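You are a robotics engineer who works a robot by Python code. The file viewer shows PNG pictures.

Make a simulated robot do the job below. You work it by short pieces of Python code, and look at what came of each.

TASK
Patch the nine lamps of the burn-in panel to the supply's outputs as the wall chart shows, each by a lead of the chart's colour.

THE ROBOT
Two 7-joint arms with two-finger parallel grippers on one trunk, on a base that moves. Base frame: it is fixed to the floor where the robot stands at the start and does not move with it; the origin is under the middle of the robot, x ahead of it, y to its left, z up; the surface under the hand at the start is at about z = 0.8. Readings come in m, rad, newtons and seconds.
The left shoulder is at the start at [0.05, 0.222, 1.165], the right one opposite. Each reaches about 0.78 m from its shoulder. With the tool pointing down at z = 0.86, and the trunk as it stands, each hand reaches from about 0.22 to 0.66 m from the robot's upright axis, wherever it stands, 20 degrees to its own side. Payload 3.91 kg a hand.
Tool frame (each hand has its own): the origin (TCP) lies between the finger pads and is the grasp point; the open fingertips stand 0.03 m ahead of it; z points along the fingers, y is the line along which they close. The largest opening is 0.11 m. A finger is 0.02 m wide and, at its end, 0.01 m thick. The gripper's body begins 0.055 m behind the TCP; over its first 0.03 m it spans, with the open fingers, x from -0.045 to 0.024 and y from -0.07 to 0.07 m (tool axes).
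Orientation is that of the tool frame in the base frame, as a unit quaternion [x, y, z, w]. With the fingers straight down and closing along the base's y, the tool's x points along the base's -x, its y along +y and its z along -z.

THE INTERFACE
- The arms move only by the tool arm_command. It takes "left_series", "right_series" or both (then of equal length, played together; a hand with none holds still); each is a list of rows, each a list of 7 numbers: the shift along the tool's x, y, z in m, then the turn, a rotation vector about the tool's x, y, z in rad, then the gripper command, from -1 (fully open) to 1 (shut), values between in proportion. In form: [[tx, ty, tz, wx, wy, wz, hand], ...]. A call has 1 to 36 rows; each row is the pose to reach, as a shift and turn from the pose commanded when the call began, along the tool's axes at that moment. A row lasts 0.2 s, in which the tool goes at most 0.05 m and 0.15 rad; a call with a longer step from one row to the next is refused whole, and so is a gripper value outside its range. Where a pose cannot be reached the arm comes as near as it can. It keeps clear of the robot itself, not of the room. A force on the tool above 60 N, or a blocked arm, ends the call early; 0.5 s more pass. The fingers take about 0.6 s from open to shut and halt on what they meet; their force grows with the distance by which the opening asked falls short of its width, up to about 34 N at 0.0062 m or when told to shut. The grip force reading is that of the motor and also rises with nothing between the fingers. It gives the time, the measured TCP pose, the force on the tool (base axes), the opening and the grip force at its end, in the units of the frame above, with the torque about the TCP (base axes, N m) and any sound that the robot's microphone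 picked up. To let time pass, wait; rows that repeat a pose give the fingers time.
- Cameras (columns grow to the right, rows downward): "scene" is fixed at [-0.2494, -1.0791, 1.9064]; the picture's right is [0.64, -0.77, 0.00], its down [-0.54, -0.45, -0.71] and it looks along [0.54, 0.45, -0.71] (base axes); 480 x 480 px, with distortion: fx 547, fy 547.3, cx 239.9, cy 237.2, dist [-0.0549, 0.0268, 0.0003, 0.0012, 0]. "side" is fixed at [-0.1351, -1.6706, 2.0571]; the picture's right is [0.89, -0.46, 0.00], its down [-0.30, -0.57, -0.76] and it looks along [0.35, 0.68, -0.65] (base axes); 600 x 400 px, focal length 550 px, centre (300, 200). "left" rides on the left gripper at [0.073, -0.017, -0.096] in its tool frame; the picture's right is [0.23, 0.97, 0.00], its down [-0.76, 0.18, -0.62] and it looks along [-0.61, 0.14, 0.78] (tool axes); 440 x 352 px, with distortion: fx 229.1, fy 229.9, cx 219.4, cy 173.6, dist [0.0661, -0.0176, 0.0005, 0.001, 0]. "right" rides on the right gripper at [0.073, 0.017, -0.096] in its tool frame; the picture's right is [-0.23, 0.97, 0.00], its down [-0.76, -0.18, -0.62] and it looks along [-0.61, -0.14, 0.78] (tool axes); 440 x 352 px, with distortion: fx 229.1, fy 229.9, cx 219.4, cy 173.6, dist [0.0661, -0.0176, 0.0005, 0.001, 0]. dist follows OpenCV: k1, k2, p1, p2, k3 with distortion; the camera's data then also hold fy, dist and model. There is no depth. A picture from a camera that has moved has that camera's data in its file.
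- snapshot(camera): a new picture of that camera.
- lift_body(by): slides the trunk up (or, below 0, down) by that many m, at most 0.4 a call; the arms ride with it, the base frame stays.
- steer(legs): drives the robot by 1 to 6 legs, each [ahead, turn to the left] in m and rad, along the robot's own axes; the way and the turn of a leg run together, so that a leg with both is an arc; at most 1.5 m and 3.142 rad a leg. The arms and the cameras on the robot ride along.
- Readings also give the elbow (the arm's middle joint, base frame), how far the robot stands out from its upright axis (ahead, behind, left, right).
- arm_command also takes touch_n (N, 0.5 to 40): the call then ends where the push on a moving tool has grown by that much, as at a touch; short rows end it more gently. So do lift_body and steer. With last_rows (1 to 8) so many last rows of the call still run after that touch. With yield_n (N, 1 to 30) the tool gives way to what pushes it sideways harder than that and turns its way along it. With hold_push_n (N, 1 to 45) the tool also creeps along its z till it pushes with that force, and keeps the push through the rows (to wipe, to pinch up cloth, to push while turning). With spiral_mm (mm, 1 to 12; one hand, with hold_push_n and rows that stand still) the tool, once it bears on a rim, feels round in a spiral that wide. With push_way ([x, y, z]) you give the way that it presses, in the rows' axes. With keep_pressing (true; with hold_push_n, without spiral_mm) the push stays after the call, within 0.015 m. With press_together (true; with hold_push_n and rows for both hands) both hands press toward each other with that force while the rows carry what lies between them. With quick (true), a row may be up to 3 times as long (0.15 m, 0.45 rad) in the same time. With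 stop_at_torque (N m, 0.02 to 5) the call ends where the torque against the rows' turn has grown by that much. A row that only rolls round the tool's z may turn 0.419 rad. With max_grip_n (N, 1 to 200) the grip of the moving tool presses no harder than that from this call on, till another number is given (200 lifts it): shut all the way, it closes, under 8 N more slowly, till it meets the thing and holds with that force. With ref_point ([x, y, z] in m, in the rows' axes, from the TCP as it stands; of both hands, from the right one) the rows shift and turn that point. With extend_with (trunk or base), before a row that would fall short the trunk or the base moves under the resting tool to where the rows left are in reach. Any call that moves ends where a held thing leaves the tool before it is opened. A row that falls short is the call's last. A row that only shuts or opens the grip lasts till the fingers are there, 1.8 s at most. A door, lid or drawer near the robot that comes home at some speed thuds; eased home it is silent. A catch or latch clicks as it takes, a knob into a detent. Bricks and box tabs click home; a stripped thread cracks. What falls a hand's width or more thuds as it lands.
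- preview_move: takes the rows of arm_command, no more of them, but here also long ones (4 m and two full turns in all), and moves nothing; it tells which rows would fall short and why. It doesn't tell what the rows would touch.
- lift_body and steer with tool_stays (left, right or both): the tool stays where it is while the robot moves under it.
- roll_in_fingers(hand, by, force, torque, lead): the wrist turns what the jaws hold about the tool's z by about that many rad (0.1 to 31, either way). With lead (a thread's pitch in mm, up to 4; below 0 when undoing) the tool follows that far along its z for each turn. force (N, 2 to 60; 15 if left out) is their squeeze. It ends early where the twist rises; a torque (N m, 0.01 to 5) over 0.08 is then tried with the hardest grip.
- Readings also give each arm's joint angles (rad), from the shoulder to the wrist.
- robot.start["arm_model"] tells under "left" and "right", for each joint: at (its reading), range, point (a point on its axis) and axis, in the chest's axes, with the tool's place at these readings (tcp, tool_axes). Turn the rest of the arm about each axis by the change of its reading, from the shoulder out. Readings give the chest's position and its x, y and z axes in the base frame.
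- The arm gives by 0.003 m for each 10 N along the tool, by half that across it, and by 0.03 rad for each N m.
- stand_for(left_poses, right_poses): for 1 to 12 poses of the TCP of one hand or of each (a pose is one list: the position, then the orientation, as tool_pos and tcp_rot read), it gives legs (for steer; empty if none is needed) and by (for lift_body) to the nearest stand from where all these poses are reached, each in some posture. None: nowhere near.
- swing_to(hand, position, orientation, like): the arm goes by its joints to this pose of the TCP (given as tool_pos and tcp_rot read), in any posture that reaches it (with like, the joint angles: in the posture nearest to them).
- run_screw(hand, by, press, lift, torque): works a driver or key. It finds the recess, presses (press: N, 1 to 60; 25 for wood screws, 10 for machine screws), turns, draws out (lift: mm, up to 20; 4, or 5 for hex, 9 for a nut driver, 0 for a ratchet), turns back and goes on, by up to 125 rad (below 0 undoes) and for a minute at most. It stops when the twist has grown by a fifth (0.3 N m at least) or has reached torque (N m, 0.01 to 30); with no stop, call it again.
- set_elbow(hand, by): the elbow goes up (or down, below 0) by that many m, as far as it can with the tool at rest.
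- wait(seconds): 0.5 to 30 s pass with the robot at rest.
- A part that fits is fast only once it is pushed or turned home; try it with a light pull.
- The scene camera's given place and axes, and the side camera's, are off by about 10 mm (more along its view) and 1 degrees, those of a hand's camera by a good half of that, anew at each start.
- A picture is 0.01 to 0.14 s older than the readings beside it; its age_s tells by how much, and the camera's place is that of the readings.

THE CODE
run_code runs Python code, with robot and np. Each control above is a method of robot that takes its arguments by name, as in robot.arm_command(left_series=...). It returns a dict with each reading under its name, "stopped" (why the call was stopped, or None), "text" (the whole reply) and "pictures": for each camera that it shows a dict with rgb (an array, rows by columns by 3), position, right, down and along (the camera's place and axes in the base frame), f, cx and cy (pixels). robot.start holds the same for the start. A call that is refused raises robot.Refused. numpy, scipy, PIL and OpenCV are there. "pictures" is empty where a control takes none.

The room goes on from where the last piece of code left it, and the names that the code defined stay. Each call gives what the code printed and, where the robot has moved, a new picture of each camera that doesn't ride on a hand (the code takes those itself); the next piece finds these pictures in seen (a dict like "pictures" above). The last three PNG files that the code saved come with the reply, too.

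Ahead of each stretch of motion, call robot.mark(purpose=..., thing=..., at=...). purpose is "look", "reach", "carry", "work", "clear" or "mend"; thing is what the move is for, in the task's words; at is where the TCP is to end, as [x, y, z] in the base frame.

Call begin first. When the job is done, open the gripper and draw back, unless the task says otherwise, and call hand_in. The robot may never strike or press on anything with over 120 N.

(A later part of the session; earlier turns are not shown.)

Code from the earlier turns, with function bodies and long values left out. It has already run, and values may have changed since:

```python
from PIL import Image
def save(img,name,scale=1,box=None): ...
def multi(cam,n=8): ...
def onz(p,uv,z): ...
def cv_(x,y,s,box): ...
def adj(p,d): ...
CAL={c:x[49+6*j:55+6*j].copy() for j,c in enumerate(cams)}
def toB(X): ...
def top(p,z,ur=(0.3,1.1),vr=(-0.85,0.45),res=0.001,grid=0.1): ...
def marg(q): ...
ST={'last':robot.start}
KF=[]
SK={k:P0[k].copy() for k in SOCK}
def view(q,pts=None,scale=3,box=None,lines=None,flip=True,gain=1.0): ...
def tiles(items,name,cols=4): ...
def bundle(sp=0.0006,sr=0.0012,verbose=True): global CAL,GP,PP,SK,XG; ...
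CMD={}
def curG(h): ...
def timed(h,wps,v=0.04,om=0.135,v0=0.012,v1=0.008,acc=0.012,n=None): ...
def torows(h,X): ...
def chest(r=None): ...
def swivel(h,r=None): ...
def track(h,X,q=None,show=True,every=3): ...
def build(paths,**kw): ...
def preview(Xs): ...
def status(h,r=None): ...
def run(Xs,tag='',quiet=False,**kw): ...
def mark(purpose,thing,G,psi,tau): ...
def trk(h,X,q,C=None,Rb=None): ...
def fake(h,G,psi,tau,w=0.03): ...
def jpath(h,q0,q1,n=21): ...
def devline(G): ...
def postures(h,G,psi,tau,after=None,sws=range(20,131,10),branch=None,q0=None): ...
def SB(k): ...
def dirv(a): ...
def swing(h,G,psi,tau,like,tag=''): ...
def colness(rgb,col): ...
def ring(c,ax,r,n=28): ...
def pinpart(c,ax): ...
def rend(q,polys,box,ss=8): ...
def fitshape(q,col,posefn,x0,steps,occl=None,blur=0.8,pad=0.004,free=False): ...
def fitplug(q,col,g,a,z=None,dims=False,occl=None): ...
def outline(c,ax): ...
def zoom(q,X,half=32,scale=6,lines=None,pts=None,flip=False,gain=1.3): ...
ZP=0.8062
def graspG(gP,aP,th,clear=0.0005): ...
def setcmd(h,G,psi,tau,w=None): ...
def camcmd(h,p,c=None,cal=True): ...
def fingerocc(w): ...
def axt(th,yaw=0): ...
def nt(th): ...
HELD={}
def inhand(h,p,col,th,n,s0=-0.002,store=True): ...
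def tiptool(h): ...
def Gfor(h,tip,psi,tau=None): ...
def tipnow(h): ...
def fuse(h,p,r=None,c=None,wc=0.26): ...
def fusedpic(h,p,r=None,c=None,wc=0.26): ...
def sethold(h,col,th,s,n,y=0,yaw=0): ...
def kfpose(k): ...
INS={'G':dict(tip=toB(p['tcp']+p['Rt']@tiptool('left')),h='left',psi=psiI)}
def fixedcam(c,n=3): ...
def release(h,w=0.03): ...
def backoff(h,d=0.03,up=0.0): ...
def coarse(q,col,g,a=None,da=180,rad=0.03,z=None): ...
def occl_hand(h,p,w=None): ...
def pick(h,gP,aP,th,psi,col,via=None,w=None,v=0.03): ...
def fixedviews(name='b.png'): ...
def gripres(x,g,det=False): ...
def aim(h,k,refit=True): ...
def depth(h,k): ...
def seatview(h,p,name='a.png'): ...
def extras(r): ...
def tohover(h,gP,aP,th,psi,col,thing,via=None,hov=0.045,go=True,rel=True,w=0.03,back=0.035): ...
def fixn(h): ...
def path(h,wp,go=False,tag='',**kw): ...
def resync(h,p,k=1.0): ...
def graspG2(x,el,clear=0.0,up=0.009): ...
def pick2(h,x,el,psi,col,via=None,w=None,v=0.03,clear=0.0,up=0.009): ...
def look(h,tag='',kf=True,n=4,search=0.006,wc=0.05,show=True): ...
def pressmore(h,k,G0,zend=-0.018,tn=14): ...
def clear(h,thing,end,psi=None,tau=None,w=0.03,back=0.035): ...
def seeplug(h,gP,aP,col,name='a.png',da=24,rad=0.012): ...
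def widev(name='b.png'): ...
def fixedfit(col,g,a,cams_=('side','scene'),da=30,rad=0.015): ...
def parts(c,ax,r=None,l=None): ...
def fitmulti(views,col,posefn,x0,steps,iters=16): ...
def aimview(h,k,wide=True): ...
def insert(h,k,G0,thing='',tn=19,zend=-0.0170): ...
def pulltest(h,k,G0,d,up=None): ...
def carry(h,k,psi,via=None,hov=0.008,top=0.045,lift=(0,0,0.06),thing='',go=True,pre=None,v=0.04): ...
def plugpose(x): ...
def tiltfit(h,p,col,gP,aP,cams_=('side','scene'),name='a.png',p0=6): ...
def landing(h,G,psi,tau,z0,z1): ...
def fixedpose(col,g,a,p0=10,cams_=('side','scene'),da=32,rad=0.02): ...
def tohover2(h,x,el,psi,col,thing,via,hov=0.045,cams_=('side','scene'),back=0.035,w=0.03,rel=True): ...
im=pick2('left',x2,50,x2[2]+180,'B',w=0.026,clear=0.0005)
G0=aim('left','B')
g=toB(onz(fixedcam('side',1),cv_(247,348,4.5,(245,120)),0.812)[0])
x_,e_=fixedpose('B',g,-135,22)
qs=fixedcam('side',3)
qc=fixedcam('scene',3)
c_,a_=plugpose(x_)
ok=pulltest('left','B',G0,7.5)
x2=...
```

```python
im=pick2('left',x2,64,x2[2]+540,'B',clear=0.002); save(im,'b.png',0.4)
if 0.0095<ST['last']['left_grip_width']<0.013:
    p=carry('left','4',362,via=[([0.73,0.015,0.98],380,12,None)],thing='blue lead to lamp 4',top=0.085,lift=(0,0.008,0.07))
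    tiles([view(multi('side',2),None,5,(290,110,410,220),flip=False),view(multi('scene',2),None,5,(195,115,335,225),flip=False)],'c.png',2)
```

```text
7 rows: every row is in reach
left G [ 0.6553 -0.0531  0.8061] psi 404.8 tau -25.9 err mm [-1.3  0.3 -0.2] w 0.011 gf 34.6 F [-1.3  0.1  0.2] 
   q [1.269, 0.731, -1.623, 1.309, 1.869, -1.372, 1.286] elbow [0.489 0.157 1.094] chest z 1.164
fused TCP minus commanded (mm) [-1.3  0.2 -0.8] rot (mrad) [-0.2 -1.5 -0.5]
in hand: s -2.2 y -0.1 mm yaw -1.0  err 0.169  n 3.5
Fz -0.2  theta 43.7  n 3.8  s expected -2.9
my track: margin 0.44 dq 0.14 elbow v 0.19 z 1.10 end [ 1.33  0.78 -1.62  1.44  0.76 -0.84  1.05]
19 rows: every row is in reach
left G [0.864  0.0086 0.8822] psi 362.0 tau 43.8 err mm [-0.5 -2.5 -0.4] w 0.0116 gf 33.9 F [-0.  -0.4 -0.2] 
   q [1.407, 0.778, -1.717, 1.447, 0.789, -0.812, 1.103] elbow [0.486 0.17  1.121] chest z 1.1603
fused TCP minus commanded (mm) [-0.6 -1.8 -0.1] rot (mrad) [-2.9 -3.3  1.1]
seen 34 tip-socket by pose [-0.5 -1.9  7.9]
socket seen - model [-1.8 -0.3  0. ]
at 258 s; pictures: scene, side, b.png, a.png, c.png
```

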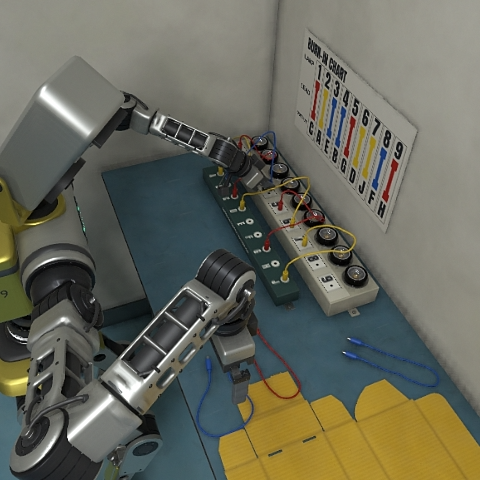

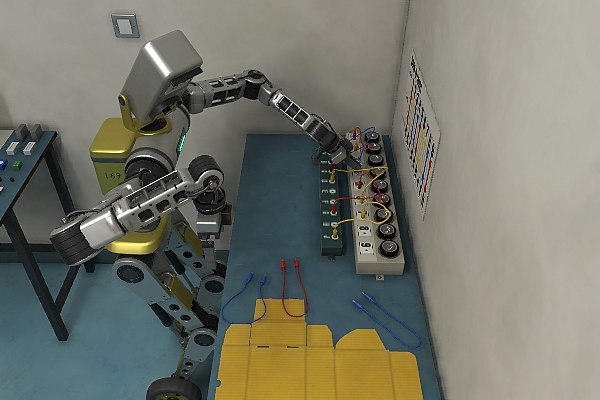

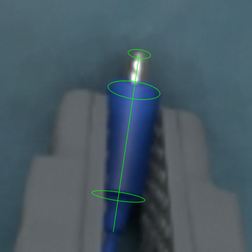

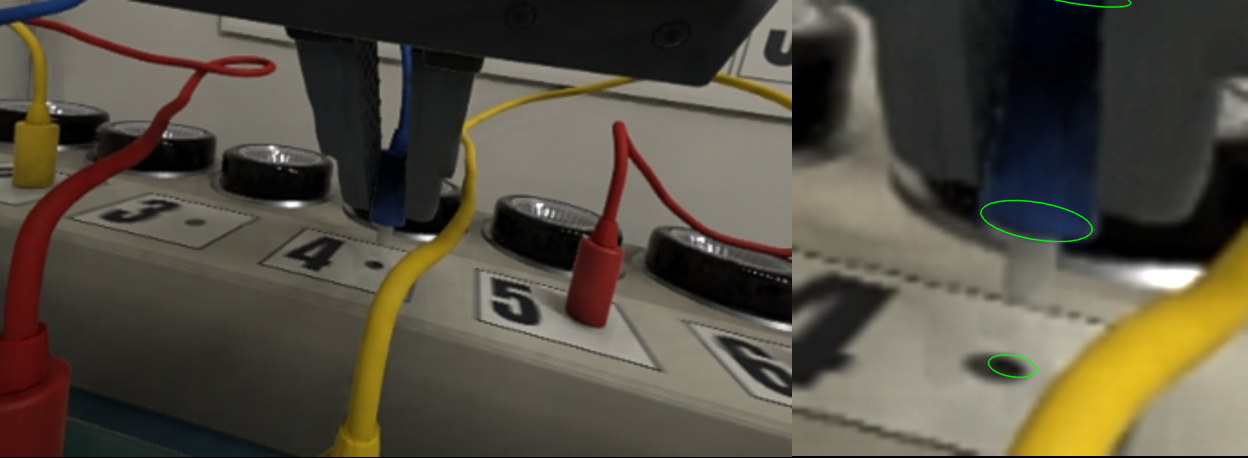

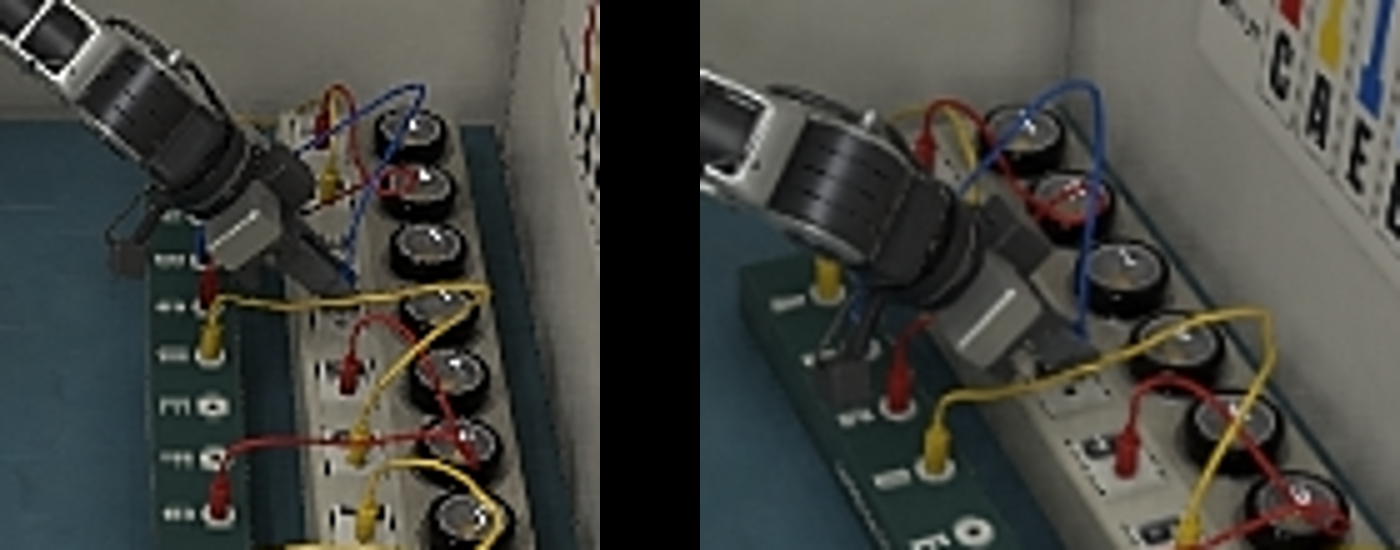

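```python
def closein(h,k,thing,lim=0.0012):
    G0=aim(h,k); d=G0-curG(h); c=CMD[h]
    if np.linalg.norm(d[:2])>lim and d[2]<-0.0045:
        g=curG(h); mark('carry',thing,G0-[0,0,0.009],c['psi'],c['tau'])
        X=np.array([np.r_[g[:2]+d[:2]*0.75*a,g[2]+(d[2]+0.0035)*b,c['psi'],c['tau'],0.0] for a,b in [(0.6,0.4),(1,0.75),(1,1)]])
        run({h:X},'close in',quiet=True); p=aimview(h,k,False); Image.open('a.png').save('c.png')
        q=adj(p,CAL[h]); tip=toB(p['tcp']+p['Rt']@tiptool(h)); d=SB(k)-tip
        if k in KF[-1]['obs']:
            s=toB(onz(q,KF[-1]['obs'][k],SK[k][2])[0]-SK[k]); lat=np.array([-np.sin(np.radians(c['psi'])),np.cos(np.radians(c['psi'])),0])
            d=d+lat*(s@lat)*0.8
        KF[-1]['obs']={}; print('left to go',(d*1000).round(1)); G0=curG(h)+d*[0.75,0.75,1]
        if np.linalg.norm(d[:2])>0.002: return None
    else: G0[:2]-=0.2*d[:2]
    return G0
G0=closein('left','4','blue lead to lamp 4')
if G0 is not None: ok=insert('left','4',G0,'blue lead into lamp 4')
```

```text
frame offset [-0.1  0.6  0.1 -0.5 -0.1  0.1]
to socket mm [ 0.3  1.9 -8.6]
fused TCP minus commanded (mm) [-0.2 -0.8  1.4] rot (mrad) [-3.5 -3.6  1.1]
seen 34 tip-socket by pose [0.1 0.5 4.5]
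socket seen - model [0.3 0.1 0. ]
left to go [-0.1 -0.5 -4.5]
  >> heard : snap
depth 10.2 F [-1.8  0.6 12.5] w 0.0116 tip-socket [ -0.2   0.7 -10.2]
after pull: depth 9.4 F [ 0.1 -0.8 -0.1] tip-socket [-0.8  0.3 -9.4]
after pull: depth 9.3 F [ 0.9 -0.6 -3.7] tip-socket [ 0.2 -0.4 -9.3]
HOLDS
at 263 s; pictures: scene, side, c.png, a.png
```

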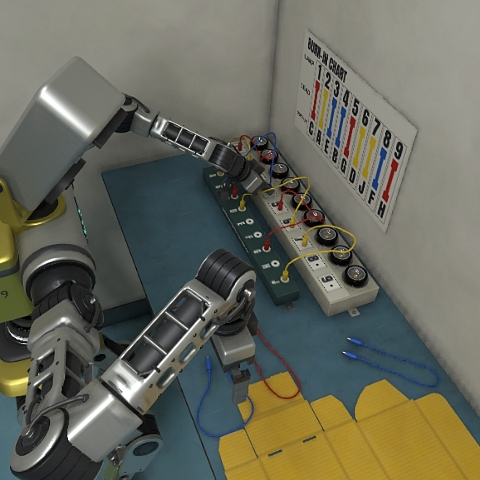

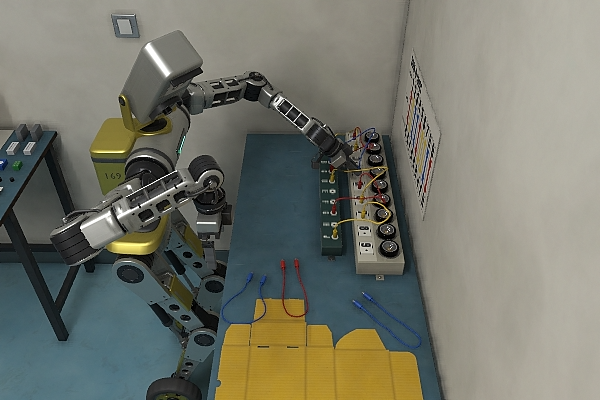

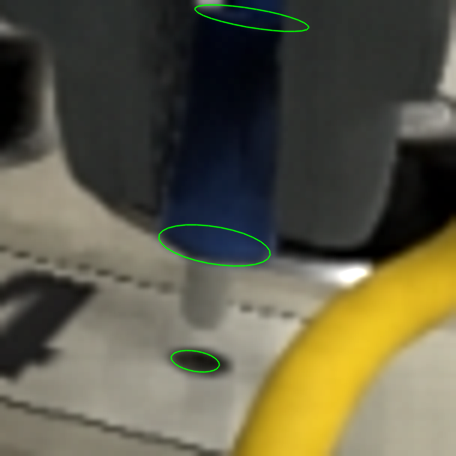

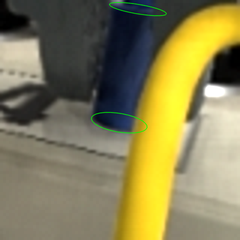

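```python
c=CMD['left']; X0=release('left'); b=backoff('left',0.045); c['w']=0.03
end=[0.60,0.15,1.0]
X=np.r_[X0,timed('left',[(b,None,None,None),([0.70,0.03,1.0],345,18,None),(end,310,-15,None)])]
track('left',X,every=30); r=preview({'left':X})
if 'every row' in r['text']:
    mark('clear','blue lead in lamp 4',end,310,-15); run({'left':X},'clear')
xB3,e_=fixedpose('B',toB(PP['B3a']),128,0,rad=0.01); xB3[3]=0
g=np.r_[xB3[:2],0.8045]; ps=xB3[2]-180
aft=[(g,None,None,None),([0.81,-0.52,0.95],ps,25,None),([0.76,-0.49,1.21],ps+20,28,None),([0.62,-0.36,1.23],10,28,None),([0.575,-0.075,1.22],45,28,None),([0.575,-0.075,1.14],48,26,None),([0.555,-0.17,0.95],55,25,None),([0.55,-0.22,0.806],60,25,None)]
PO=postures('right',g+[0,0,0.07],ps,25,aft,sws=range(20,131,15),branch='n')
```

```text
0 [ 1.4   0.77 -1.76  1.42  0.78 -0.77  1.13] sw 99 m 0.81 dq 0.01 [0.49 0.17 1.12]
16 [ 1.82  1.22 -1.7   1.78  1.6  -1.9  -0.31] sw 90 m 0.11 dq 0.05 [0.39 0.25 1.19]
17 rows: every row is in reach
left G [0.5991 0.1495 0.9996] psi 309.8 tau -14.9 err mm [-1.  -0.4 -0.4] w 0.0295 gf 0.1 F [0.4 0.  0.3] 
   q [1.82, 1.218, -1.709, 1.784, 1.599, -1.897, -0.316] elbow [0.385 0.247 1.187] chest z 1.16
coarse [ 0.8287 -0.5273  0.8062] 132.0 0.24 fit [  0.8294  -0.5283 132.8049   1.6083] [0.132 0.119]
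n20    [ 0.88  0.16 -0.32  1.12 -0.01 -1.7   0.95] m 0.31 E [ 0.5  -0.51  0.99] | swing dq 2.2 dev 0.15 zmin 0.87 Ev -0.51 | then m 0.00 dq 0.46 Ev -0.42 Ez 0.97 end [ 1.4  0.4 -2.   2.1  0.9 -0.9  0.9]
n35    [ 0.94  0.28 -0.56  1.12  0.23 -1.68  1.09] m 0.32 E [ 0.5  -0.54  1.  ] | swing dq 1.9 dev 0.13 zmin 0.87 Ev -0.54 | then m 0.00 dq 0.24 Ev -0.42 Ez 0.99 end [ 1.4  0.4 -2.   2.1  0.9 -0.9  0.9]
n50    [ 1.03  0.39 -0.81  1.12  0.46 -1.64  1.22] m 0.37 E [ 0.5  -0.57  1.03] | swing dq 1.7 dev 0.12 zmin 0.87 Ev -0.57 | then m 0.00 dq 0.14 Ev -0.42 Ez 1.01 end [ 1.4  0.4 -2.   2.1  0.9 -0.9  0.9]
n65    [ 1.15  0.47 -1.08  1.12  0.69 -1.56  1.34] m 0.45 E [ 0.51 -0.59  1.06] | swing dq 1.5 dev 0.11 zmin 0.87 Ev -0.59 | then m 0.00 dq 0.13 Ev -0.42 Ez 1.04 end [ 1.4  0.4 -2.   2.1  0.9 -0.9  0.9]
n80    [ 1.3   0.51 -1.38  1.12  0.9  -1.46  1.44] m 0.55 E [ 0.52 -0.6   1.09] | swing dq 1.4 dev 0.09 zmin 0.87 Ev -0.60 | then m 0.08 dq 0.13 Ev -0.42 Ez 1.07 end [ 1.5  0.4 -2.   2.1  0.9 -0.9  0.9]
n95    [ 1.46  0.52 -1.68  1.12  1.11 -1.34  1.52] m 0.67 E [ 0.52 -0.6   1.13] | swing dq 1.7 dev 0.07 zmin 0.86 Ev -0.60 | then m 0.27 dq 0.14 Ev -0.43 Ez 1.10 end [ 1.6  0.3 -2.2  2.1  0.8 -0.7  1.1]
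n110   [ 1.61  0.49 -1.97  1.12  1.31 -1.21  1.57] m 0.59 E [ 0.53 -0.6   1.16] | swing dq 2.0 dev 0.07 zmin 0.85 Ev -0.60 | then m 0.32 dq 0.16 Ev -0.43 Ez 1.13 end [ 1.7  0.2 -2.2  2.1  0.8 -0.7  1.1]
n125   [ 1.74  0.41 -2.25  1.12  1.52 -1.07  1.59] m 0.31 E [ 0.53 -0.58  1.19] | swing dq 2.3 dev 0.10 zmin 0.84 Ev -0.58 | then m 0.28 dq 0.18 Ev -0.43 Ez 1.16 end [ 1.7  0.2 -2.3  2.1  0.8 -0.7  1.2]
at 268 s; pictures: scene, side
```

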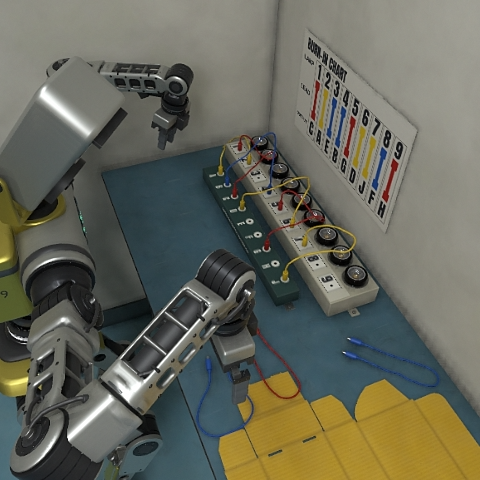

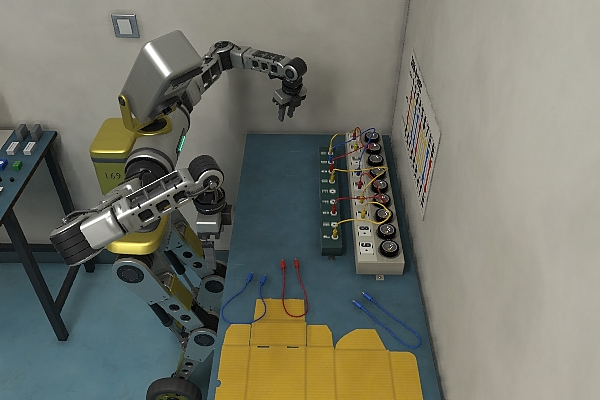

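```python
Gs,Es,Ws,Cm=jpath('right',np.array(ST['last']['right_joint angles']),PO['n95'],7); print(np.c_[Gs,Cm].round(2))
if Gs[:,1].max()<-0.47:
    mark('reach','blue lead for lamp 3',g,ps,25)
    r=swing('right',g+[0,0,0.075],ps,25,PO['n95'],'hover B3a')
    res_=seeplug('right',np.r_[xB3[:2],ZP],xB3[2],'B')
```

```text
[[ 0.47 -0.63  1.13  0.39 -0.62  1.26]
 [ 0.53 -0.66  1.08  0.45 -0.64  1.21]
 [ 0.59 -0.66  1.01  0.52 -0.64  1.14]
 [ 0.65 -0.63  0.95  0.6  -0.61  1.08]
 [ 0.71 -0.59  0.89  0.66 -0.55  1.02]
 [ 0.76 -0.55  0.86  0.71 -0.48  0.98]
 [ 0.83 -0.53  0.87  0.76 -0.43  0.96]]
right G [ 0.8291 -0.5296  0.8791] psi -47.3 tau 24.8 err mm [-0.2 -1.3 -0.4] w 0.11 gf 0.0 F [ 0.7 -0.9  0. ] 
   q [1.477, 0.525, -1.689, 1.134, 1.126, -1.34, 1.517] elbow [ 0.523 -0.603  1.134] chest z 1.1585
fused TCP minus commanded (mm) [-0.2 -1.5 -0.5] rot (mrad) [ 3.2  0.6 -1.2]
plug [ 0.8301 -0.5318  0.8062] heading 134.2 err 0.197 moved mm [ 0.7 -3.4  0. ]
at 271 s; pictures: scene, side, a.png
```

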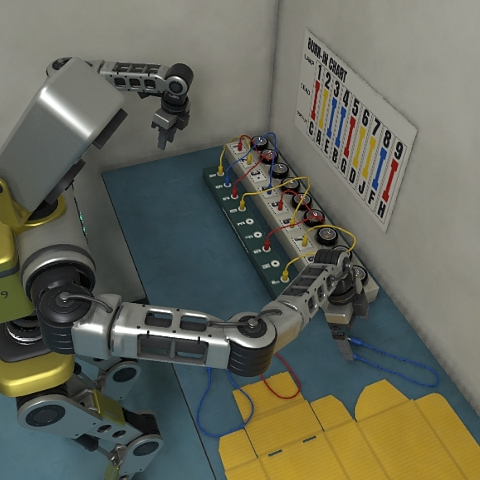

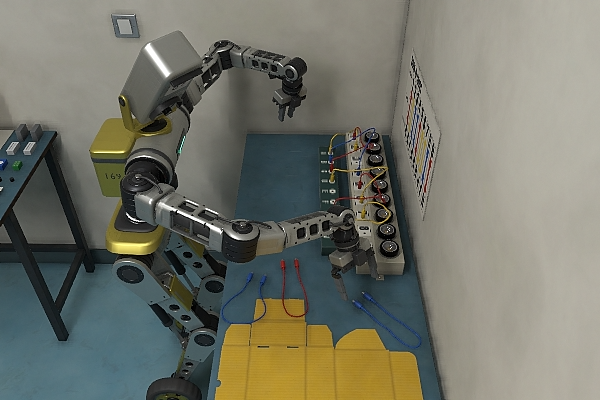

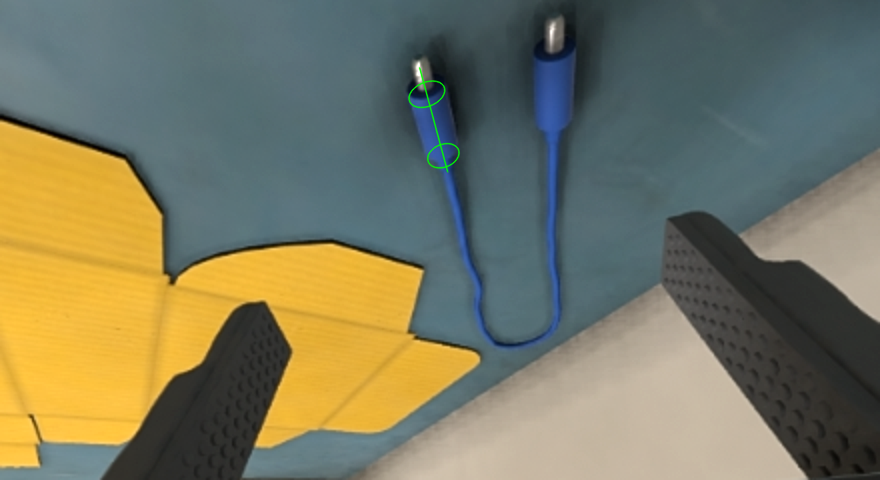

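```python
ps=-46.5; G=np.r_[np.array([0.8295,-0.5305])+0.004*dirv(ps)[:2],0.8050]
CMD['right']['w']=0.03
X=np.r_[timed('right',[(G+[0,0,0.025],ps,25,None),(G,ps,25,None)],v=0.016,v0=0.006,v1=0.003,acc=0.004),[np.r_[G,ps,25,0.0]]*3]
r=preview({'right':X}); run({'right':X},'pick B3a'); print(ST['last']['right_mean force'])
if 0.0095<ST['last']['right_grip_width']<0.013:
    wp=[([0.835,-0.54,0.95],ps,25,None),([0.80,-0.51,1.13],ps+10,28,None),([0.74,-0.475,1.225],ps+25,28,None),([0.61,-0.35,1.235],10,28,None),([0.575,-0.085,1.225],45,28,None)]
    if path('right',wp,v=0.028,v1=0.004,acc=0.003):
        mark('carry','blue lead to the middle of the bench',[0.55,-0.22,0.806],60,25)
        run({'right':timed('right',wp,v=0.028,v1=0.004,acc=0.003)},'carry B3')
        widev()
```

```text
10 rows: every row is in reach
right G [ 0.8329 -0.5338  0.8044] psi -46.6 tau 25.0 err mm [ 0.7 -0.3 -0.6] w 0.0112 gf 34.0 F [0.9 0.4 0.1] 
   q [1.356, 0.463, -1.731, 0.988, 1.087, -1.192, 1.506] elbow [ 0.524 -0.587  1.097] chest z 1.1587
[-0.07, 0.15, -0.25]
my track: margin 0.29 dq 0.10 elbow v -0.44 z 1.11 end [ 2.27 -0.05 -1.42  1.4   1.91 -1.41  0.77]
38 rows: every row is in reach
right G [ 0.5758 -0.0839  1.2252] psi 44.9 tau 27.9 err mm [0.9 1.1 0.2] w 0.0112 gf 34.3 F [ 0.3 -0.2  0.3] 
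   q [2.152, -0.077, -1.285, 1.391, 1.772, -1.529, 0.799] elbow [ 0.502 -0.43   1.327] chest z 1.1593
at 282 s; pictures: scene, side, b.png
```

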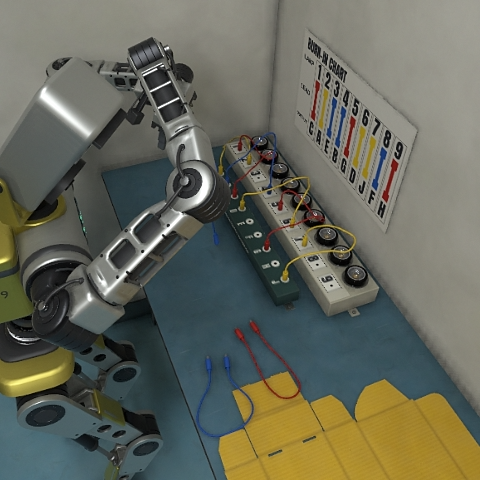

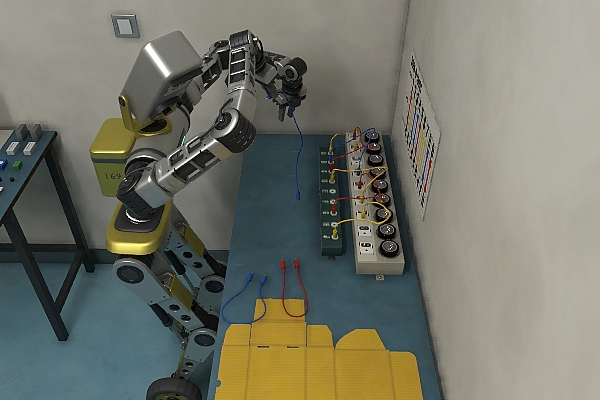

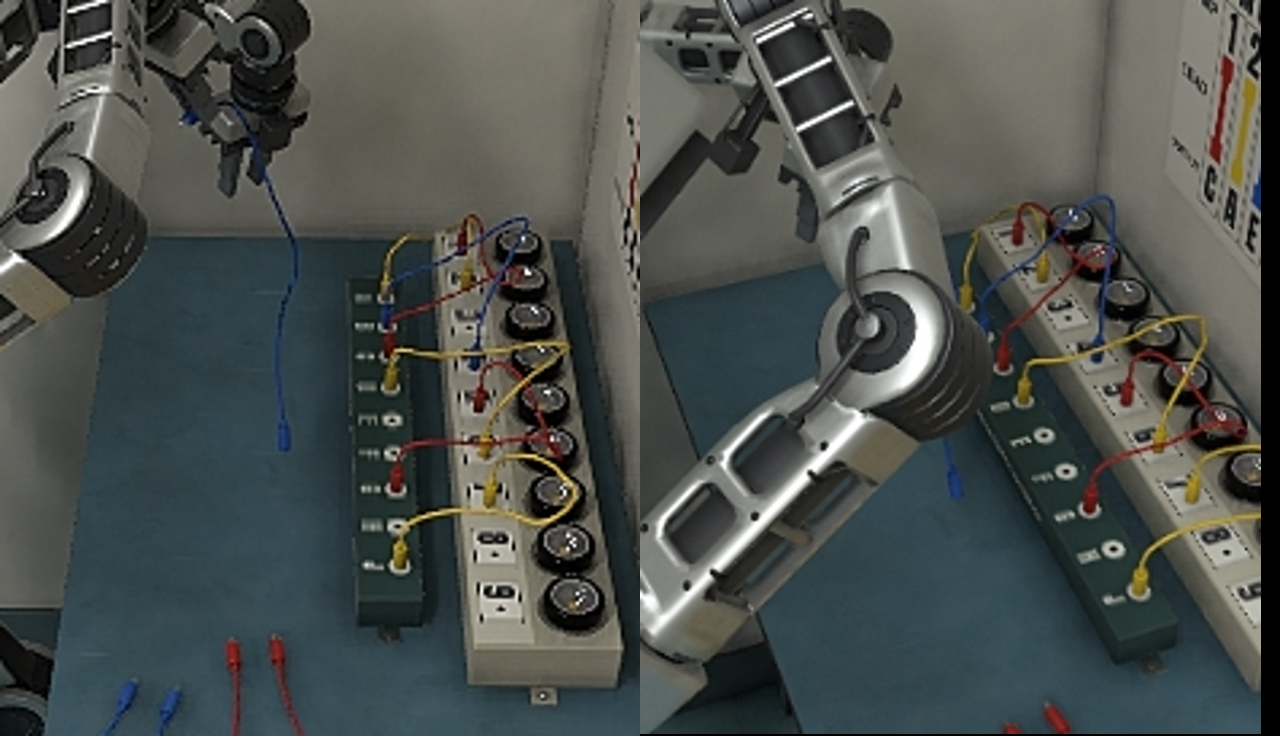

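```python
Gp=np.array([0.55,-0.285,0.8052])
X1=timed('right',[([0.545,-0.045,1.21],48,28,None),([0.545,-0.06,1.17],50,27,None),([0.55,-0.17,1.04],60,25,None),([0.55,-0.265,0.88],73,25,None),(Gp+[0,0,0.012],75,25,None),(Gp,75,25,None)],v=0.025,v0=0.008,v1=0.003,acc=0.004)
X=np.r_[X1,[np.r_[Gp,75,25,0.03]]*2,[np.r_[Gp+[0,0,z],75,25,0.03] for z in (0.01,0.03,0.055)]]
qs_,Es=trk('right',X,np.array(ST['last']['right_joint angles'])); print(marg(qs_).min(),qs_[-1],Es[-1]); r=preview({'right':X})
if 'every row' in r['text'] and len(X)<=36:
    mark('carry','blue lead to the middle of the bench',Gp,75,25); run({'right':X},'lay B3')
    xR3,e_=fixedpose('R',toB(PP['R3b']),94,0,rad=0.01)
    g=graspG2([xR3[0],xR3[1],xR3[2],0],45)
    aft=[(g,None,None,None),(g+[0,0.01,0.06],None,-40,None),(SB('H')+[-0.03,-0.02,0.08],0,38,None),(SB('H')+[0,0,0.02],8,45,None)]
    PO=postures('right',g+[0,0,0.08],xR3[2]-180,-45,aft,sws=range(50,121,15),branch='n')
    save(top(fixedcam('side',3),ZP,(0.42,0.82),(-0.5,0.1),0.0007,0.05),'b.png')
```

```text
0.22410048593912385 [ 1.6419  0.6635 -2.0341  2.1959  1.2212 -0.779   0.3164] [ 0.4997 -0.6412  1.168 ]
31 rows: every row is in reach
right G [ 0.5486 -0.2835  0.8619] psi 74.9 tau 24.9 err mm [-1.3  1.5  1.7] w 0.0302 gf 0.1 F [ 0.3 -0.2  0.2] 
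   q [1.464, 0.717, -1.829, 2.206, 1.199, -0.93, 0.255] elbow [ 0.489 -0.653  1.125] chest z 1.1586
coarse [ 0.6503 -0.3713  0.8062] 98.0 0.13 fit [ 0.6517 -0.3759 91.4352  9.1265] [0.129 0.244]
n50    [ 0.6   0.68 -0.54  1.69  1.56 -1.46  2.11] m 0.54 E [ 0.4  -0.65  0.97] | swing dq 1.9 dev 0.05 zmin 0.86 Ev -0.65 | then m 0.20 dq 0.14 Ev -0.52 Ez 0.95 end [ 1.3  0.2 -1.7  1.6  0.5 -1.2  1.5]
n65    [ 0.77  0.83 -0.84  1.69  1.74 -1.27  2.1 ] m 0.74 E [ 0.41 -0.68  1.02] | swing dq 1.8 dev 0.03 zmin 0.86 Ev -0.65 | then m 0.30 dq 0.15 Ev -0.52 Ez 0.99 end [ 1.4  0.2 -1.8  1.6  0.5 -1.2  1.5]
n80    [ 1.03  0.93 -1.21  1.69  1.93 -1.07  2.04] m 0.83 E [ 0.42 -0.7   1.06] | swing dq 1.8 dev 0.01 zmin 0.86 Ev -0.65 | then m 0.45 dq 0.15 Ev -0.51 Ez 1.03 end [ 1.5  0.2 -1.9  1.6  0.6 -1.1  1.6]
n95    [ 1.35  0.96 -1.66  1.69  2.16 -0.9   1.94] m 0.70 E [ 0.44 -0.7   1.12] | swing dq 1.7 dev 0.01 zmin 0.86 Ev -0.65 | then m 0.42 dq 0.17 Ev -0.49 Ez 1.08 end [ 1.6  0.1 -2.1  1.6  0.7 -1.   1.8]
n110   [ 1.66  0.9  -2.08  1.69  2.46 -0.75  1.75] m 0.41 E [ 0.45 -0.69  1.17] | swing dq 1.5 dev 0.03 zmin 0.85 Ev -0.65 | then m 0.23 dq 0.19 Ev -0.46 Ez 1.12 end [ 1.8  0.  -2.3  1.6  0.8 -0.8  2. ]
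at 293 s; pictures: scene, side, b.png
```

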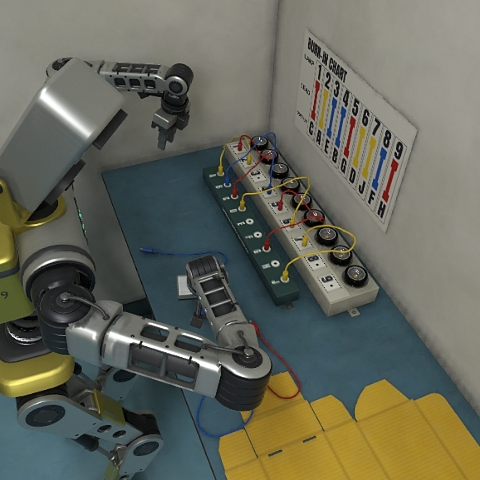

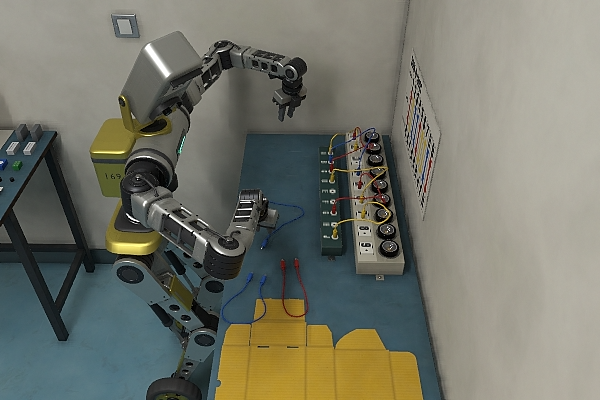

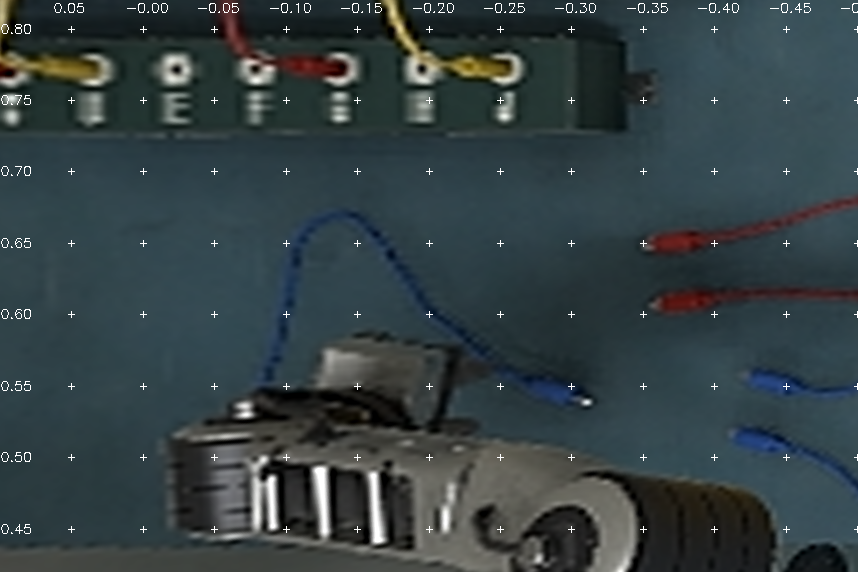

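```python
g=graspG2([0.6505,-0.3745,95,0],45)
mark('reach','red lead for lamp 9',g,-85,-45)
r=swing('right',g+[0,0,0.08],-85,-45,PO['n80'],'hover R3b')
resR=seeplug('right',np.array([0.6505,-0.3745,ZP]),95,'R')
gq=toB(onz(fixedcam('scene',1),[147,249.5],ZP)[0]); print(gq)
xb,e_=fixedpose('B',gq,150,0)
save(top(fixedcam('side',3),ZP,(0.40,0.80),(-0.4,0.1),0.0008,0.05),'b.png')
for el in (45,52): PO=postures('left',graspG2([xb[0],xb[1],xb[2],0],el),xb[2]+180,el-90,sws=range(60,131,20),branch='n')
```

```text
right G [ 0.6499 -0.3736  0.8869] psi -85.1 tau -45.2 err mm [-0.5 -1.1 -0.3] w 0.0302 gf 0.0 F [ 0.   0.1 -0.3] 
   q [1.021, 0.904, -1.194, 1.646, 1.948, -1.134, 1.979] elbow [ 0.425 -0.69   1.061] chest z 1.1591
fused TCP minus commanded (mm) [-0.3 -1.8 -0.4] rot (mrad) [ 1.7  2.4 -2.2]
plug [ 0.6498 -0.3747  0.8062] heading 98.3 err 0.069 moved mm [-0.7 -0.2  0. ]
[ 0.4801 -0.0373  0.8062]
coarse [ 0.4781 -0.0383  0.8062] 146.0 0.25 fit [  0.4806  -0.0419 139.2647  10.3084] [0.151 0.112]
n100   [ 1.34  0.53 -1.95  1.75  1.7  -1.79  0.59] m 0.22 E [0.52 0.11 1.09] | swing dq 0.9 dev 0.03 zmin 0.81 Ev 0.25
n120   [ 1.59  0.39 -2.29  1.75  1.91 -1.53  0.52] m 0.28 E [0.54 0.07 1.15] | swing dq 0.8 dev 0.04 zmin 0.81 Ev 0.25
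n100   [ 1.37  0.6  -1.95  1.86  1.64 -1.7   0.61] m 0.31 E [0.51 0.12 1.1 ] | swing dq 0.9 dev 0.03 zmin 0.81 Ev 0.25
n120   [ 1.64  0.45 -2.3   1.86  1.84 -1.42  0.56] m 0.27 E [0.54 0.09 1.16] | swing dq 0.9 dev 0.04 zmin 0.81 Ev 0.25
at 296 s; pictures: scene, side, a.png, b.png
```

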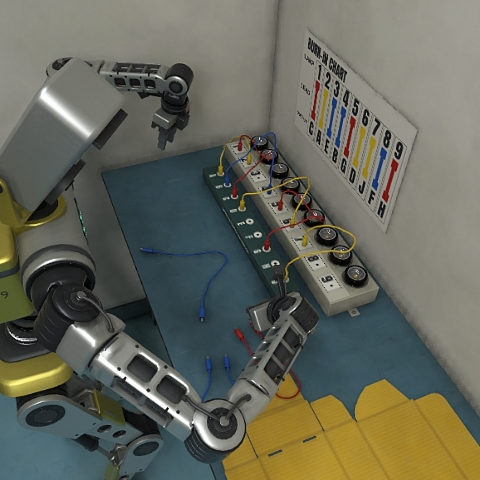

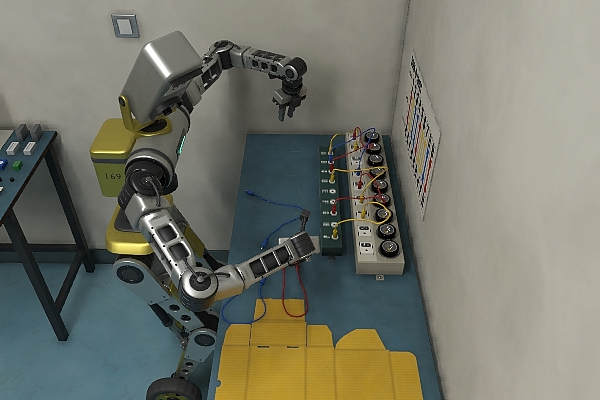

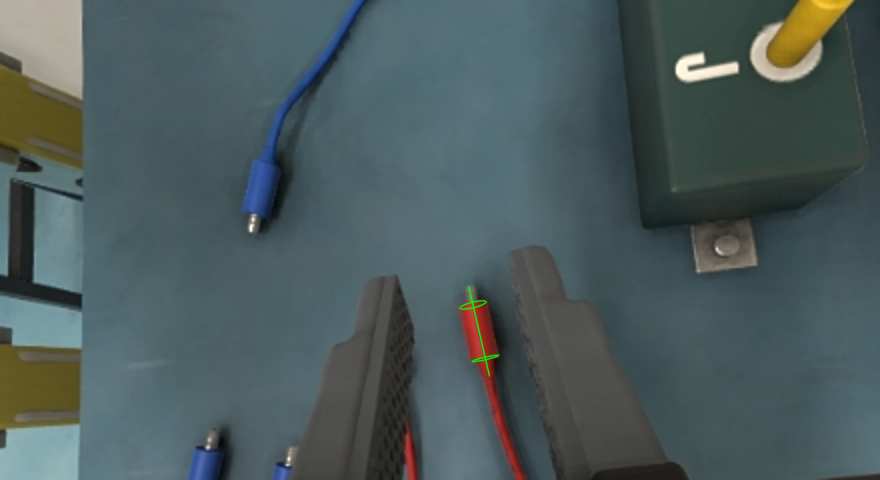

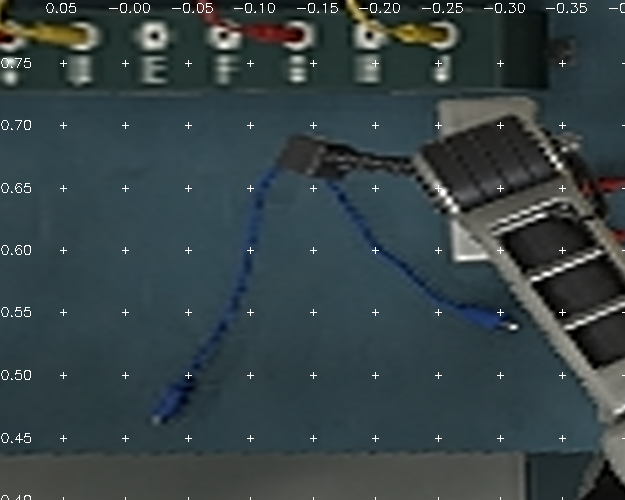

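```python
xb=np.array([0.480,-0.040,145,0])
x2=tohover2('left',xb,49,xb[2]+180,'B','blue lead for lamp 3',[],rel=False)
```

```text
my track: margin 0.13 dq 0.17 elbow v 0.24 z 1.16 end [ 1.62  0.57 -2.12  1.89  1.89 -1.62  0.63]
10 rows: every row is in reach
left G [ 0.4769 -0.04    0.8526] psi 325.2 tau -40.9 err mm [-1.9 -0.7  1.1] w 0.0295 gf 0.0 F [-0.2  0.7  0.2] 
   q [1.531, 0.616, -2.0, 1.901, 1.843, -1.71, 0.67] elbow [0.514 0.128 1.135] chest z 1.1556
fused TCP minus commanded (mm) [-1.5 -0.5  1.1] rot (mrad) [-3.  -1.9  3.8]
u 0.4797 v -0.0388 heading 148.7 pitch -0.3 shifts [0.8 0.5 1.8 0.4] [0.102 0.173 0.108]
at 298 s; pictures: scene, side, b.png
```

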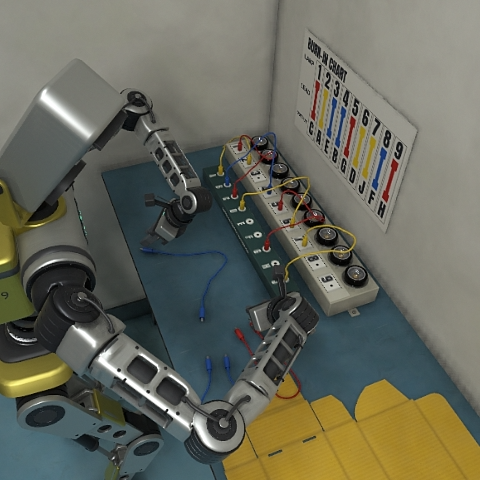

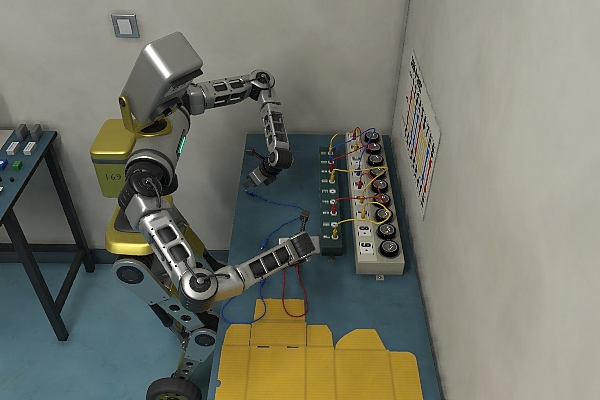

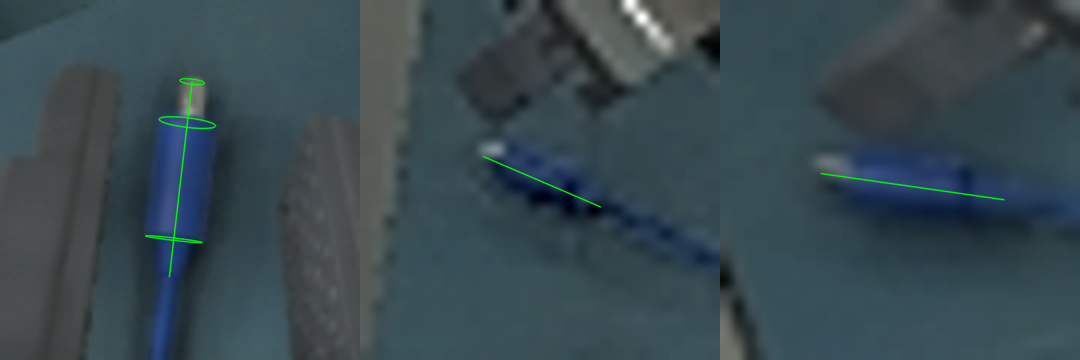

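```python
import inspect
x2[3]=0
im=pick2('left',x2,48,x2[2]+180,'B',w=0.026,clear=0.0004)
if im is not None: save(im,'a.png') if not isinstance(im,Image.Image) else im.save('a.png')
print(HELD['left']['th'],HELD['left']['s'],HELD['left']['n'],HELD['left']['y'])
```

```text
7 rows: every row is in reach
left G [ 0.4776 -0.0398  0.8085] psi 328.7 tau -42.2 err mm [-0.7 -1.8  1.3] w 0.0113 gf 34.1 F [ 0.9 -0.4  0.9] 
   q [1.429, 0.586, -2.028, 1.789, 1.794, -1.651, 0.656] elbow [0.521 0.123 1.109] chest z 1.1556
fused TCP minus commanded (mm) [-1.  -0.6  0.9] rot (mrad) [ 2.4 -0.7 -0.2]
in hand: s -2.1 y -0.8 mm yaw 1.6  err 0.300  n -1.7
Fz -0.1  theta 48.0  n -1.7  s expected -2.1
48.0 -0.0020677968147451323 -0.0016513910763681363 -0.0003
at 300 s; pictures: scene, side, a.png
```

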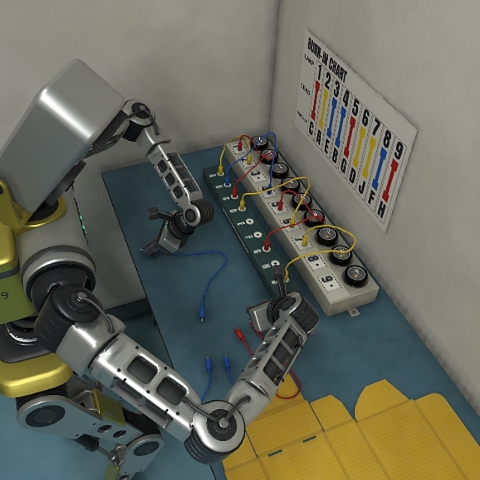

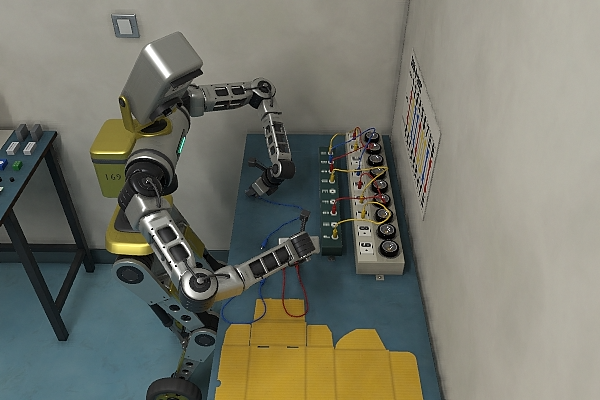

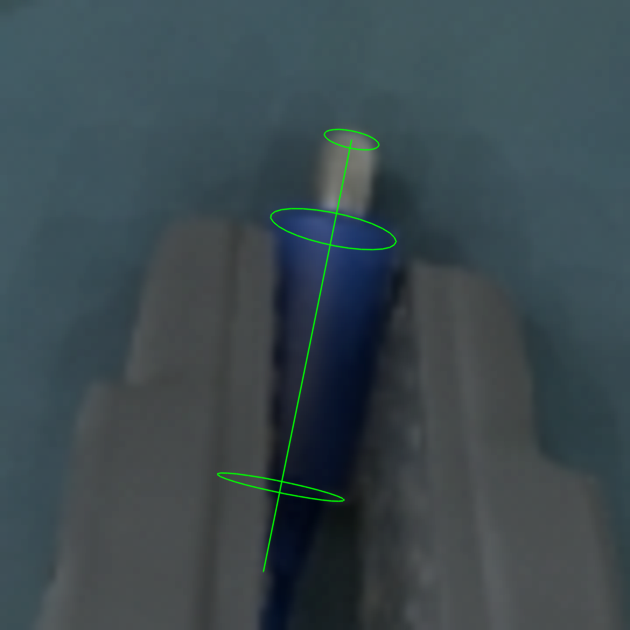

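```python
via=[((0.585,-0.05,0.925),345,5,None)]
p=carry('left','E',358,via=via,top=0.05,lift=(0.01,0,0.06),thing='blue lead to output E')
```

```text
my track: margin 0.32 dq 0.19 elbow v 0.21 z 1.12 end [ 1.52  0.81 -2.    1.91  0.42 -0.97  1.63]
20 rows: every row is in reach
left G [ 0.7654 -0.0632  0.867 ] psi 358.0 tau 48.0 err mm [-1.9 -0.2 -0.5] w 0.0113 gf 34.2 F [-0.1 -0.  -0.3] 
   q [1.398, 0.831, -1.864, 1.909, 0.394, -1.009, 1.552] elbow [0.475 0.178 1.12 ] chest z 1.161
fused TCP minus commanded (mm) [-1.9  0.1  0.2] rot (mrad) [-1.6 -0.5  1.5]
seen EF tip-socket by pose [-1.9  0.1  8.2]
socket seen - model [0.1 0.5 0. ]
at 304 s; pictures: scene, side, a.png
```

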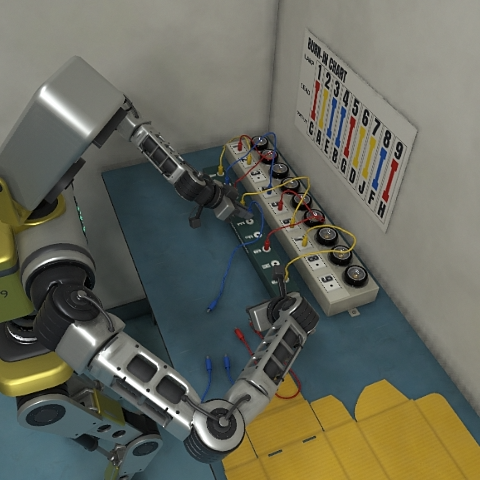

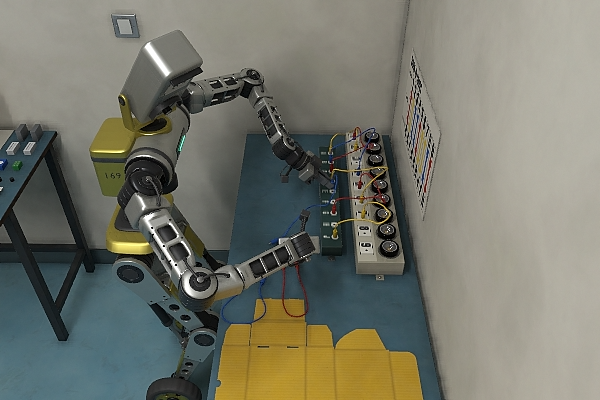

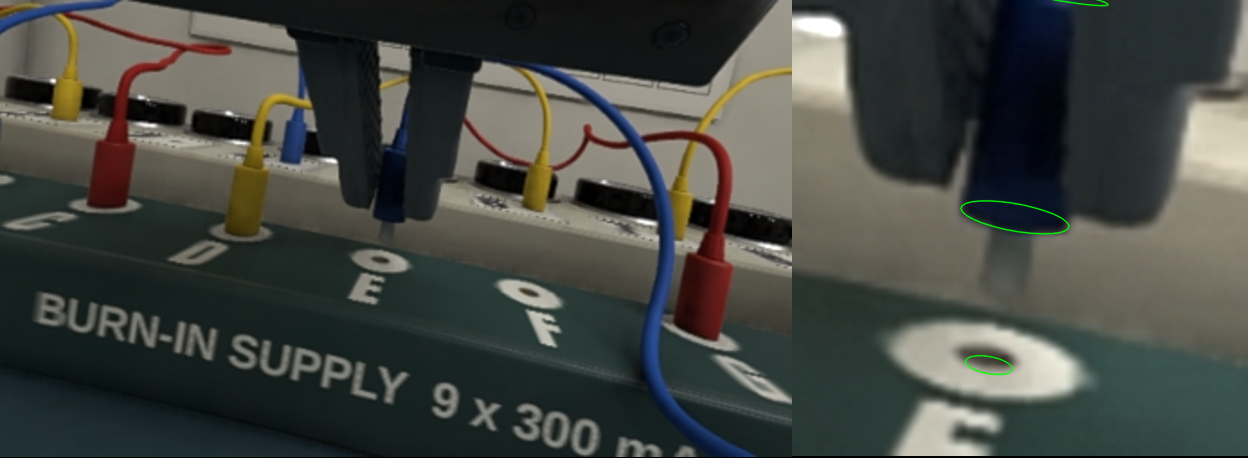

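```python
G0=closein('left','E','blue lead to output E')
if G0 is not None: ok=insert('left','E',G0,'blue lead into output E'); print(ok)
```

```text
frame offset [-0.4 -0.  -0.3  0.1 -0.4 -0.2]
to socket mm [ 2.2  0.4 -8.3]
fused TCP minus commanded (mm) [-0.3  0.1 -1.4] rot (mrad) [-1.5 -0.6  0.6]
seen EF tip-socket by pose [1.3 0.4 1.8]
socket seen - model [-2.7 -0.2  0. ]
left to go [-1.4 -0.6 -1.8]
  >> heard : snap
depth 8.7 F [-1.1  3.1  9.5] w 0.0113 tip-socket [ 0.2  0.4 -8.7]
after pull: depth 8.5 F [ 0.7 -0.1 -1.8] tip-socket [ 0.3  1.  -8.5]
HOLDS
True
at 310 s; pictures: scene, side, c.png, a.png
```

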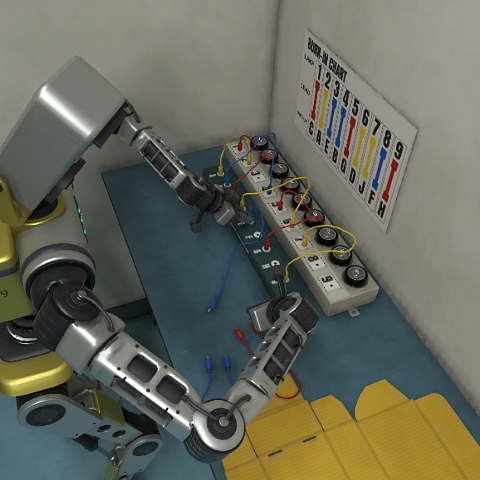

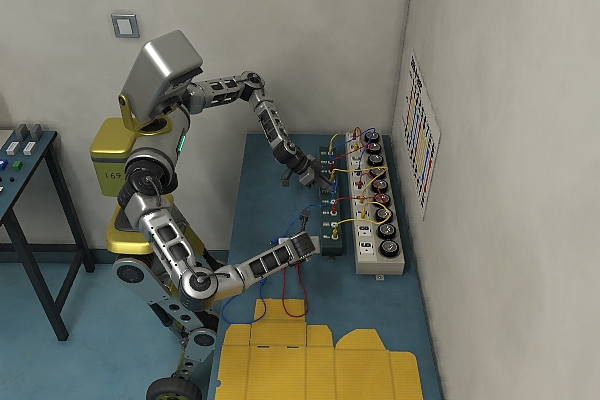

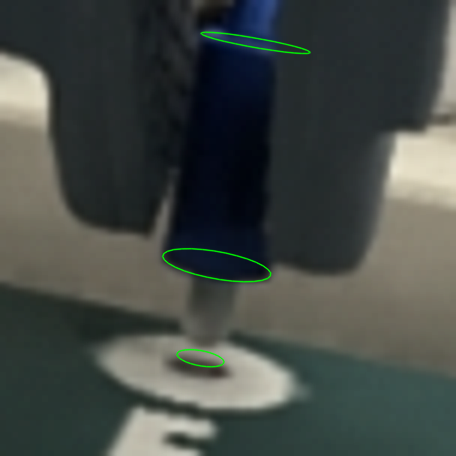

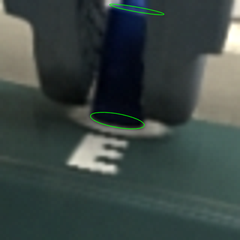

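```python
a=top(fixedcam('side'),ZP,(0.42,0.80),(-0.52,-0.02),0.0007,0.05); b=top(fixedcam('scene'),ZP,(0.42,0.80),(-0.52,-0.02),0.0007,0.05)
tiles([a,b],'a.png',2); fixedviews('b.png')
```

```text
at 310 s; pictures: a.png, b.png
```

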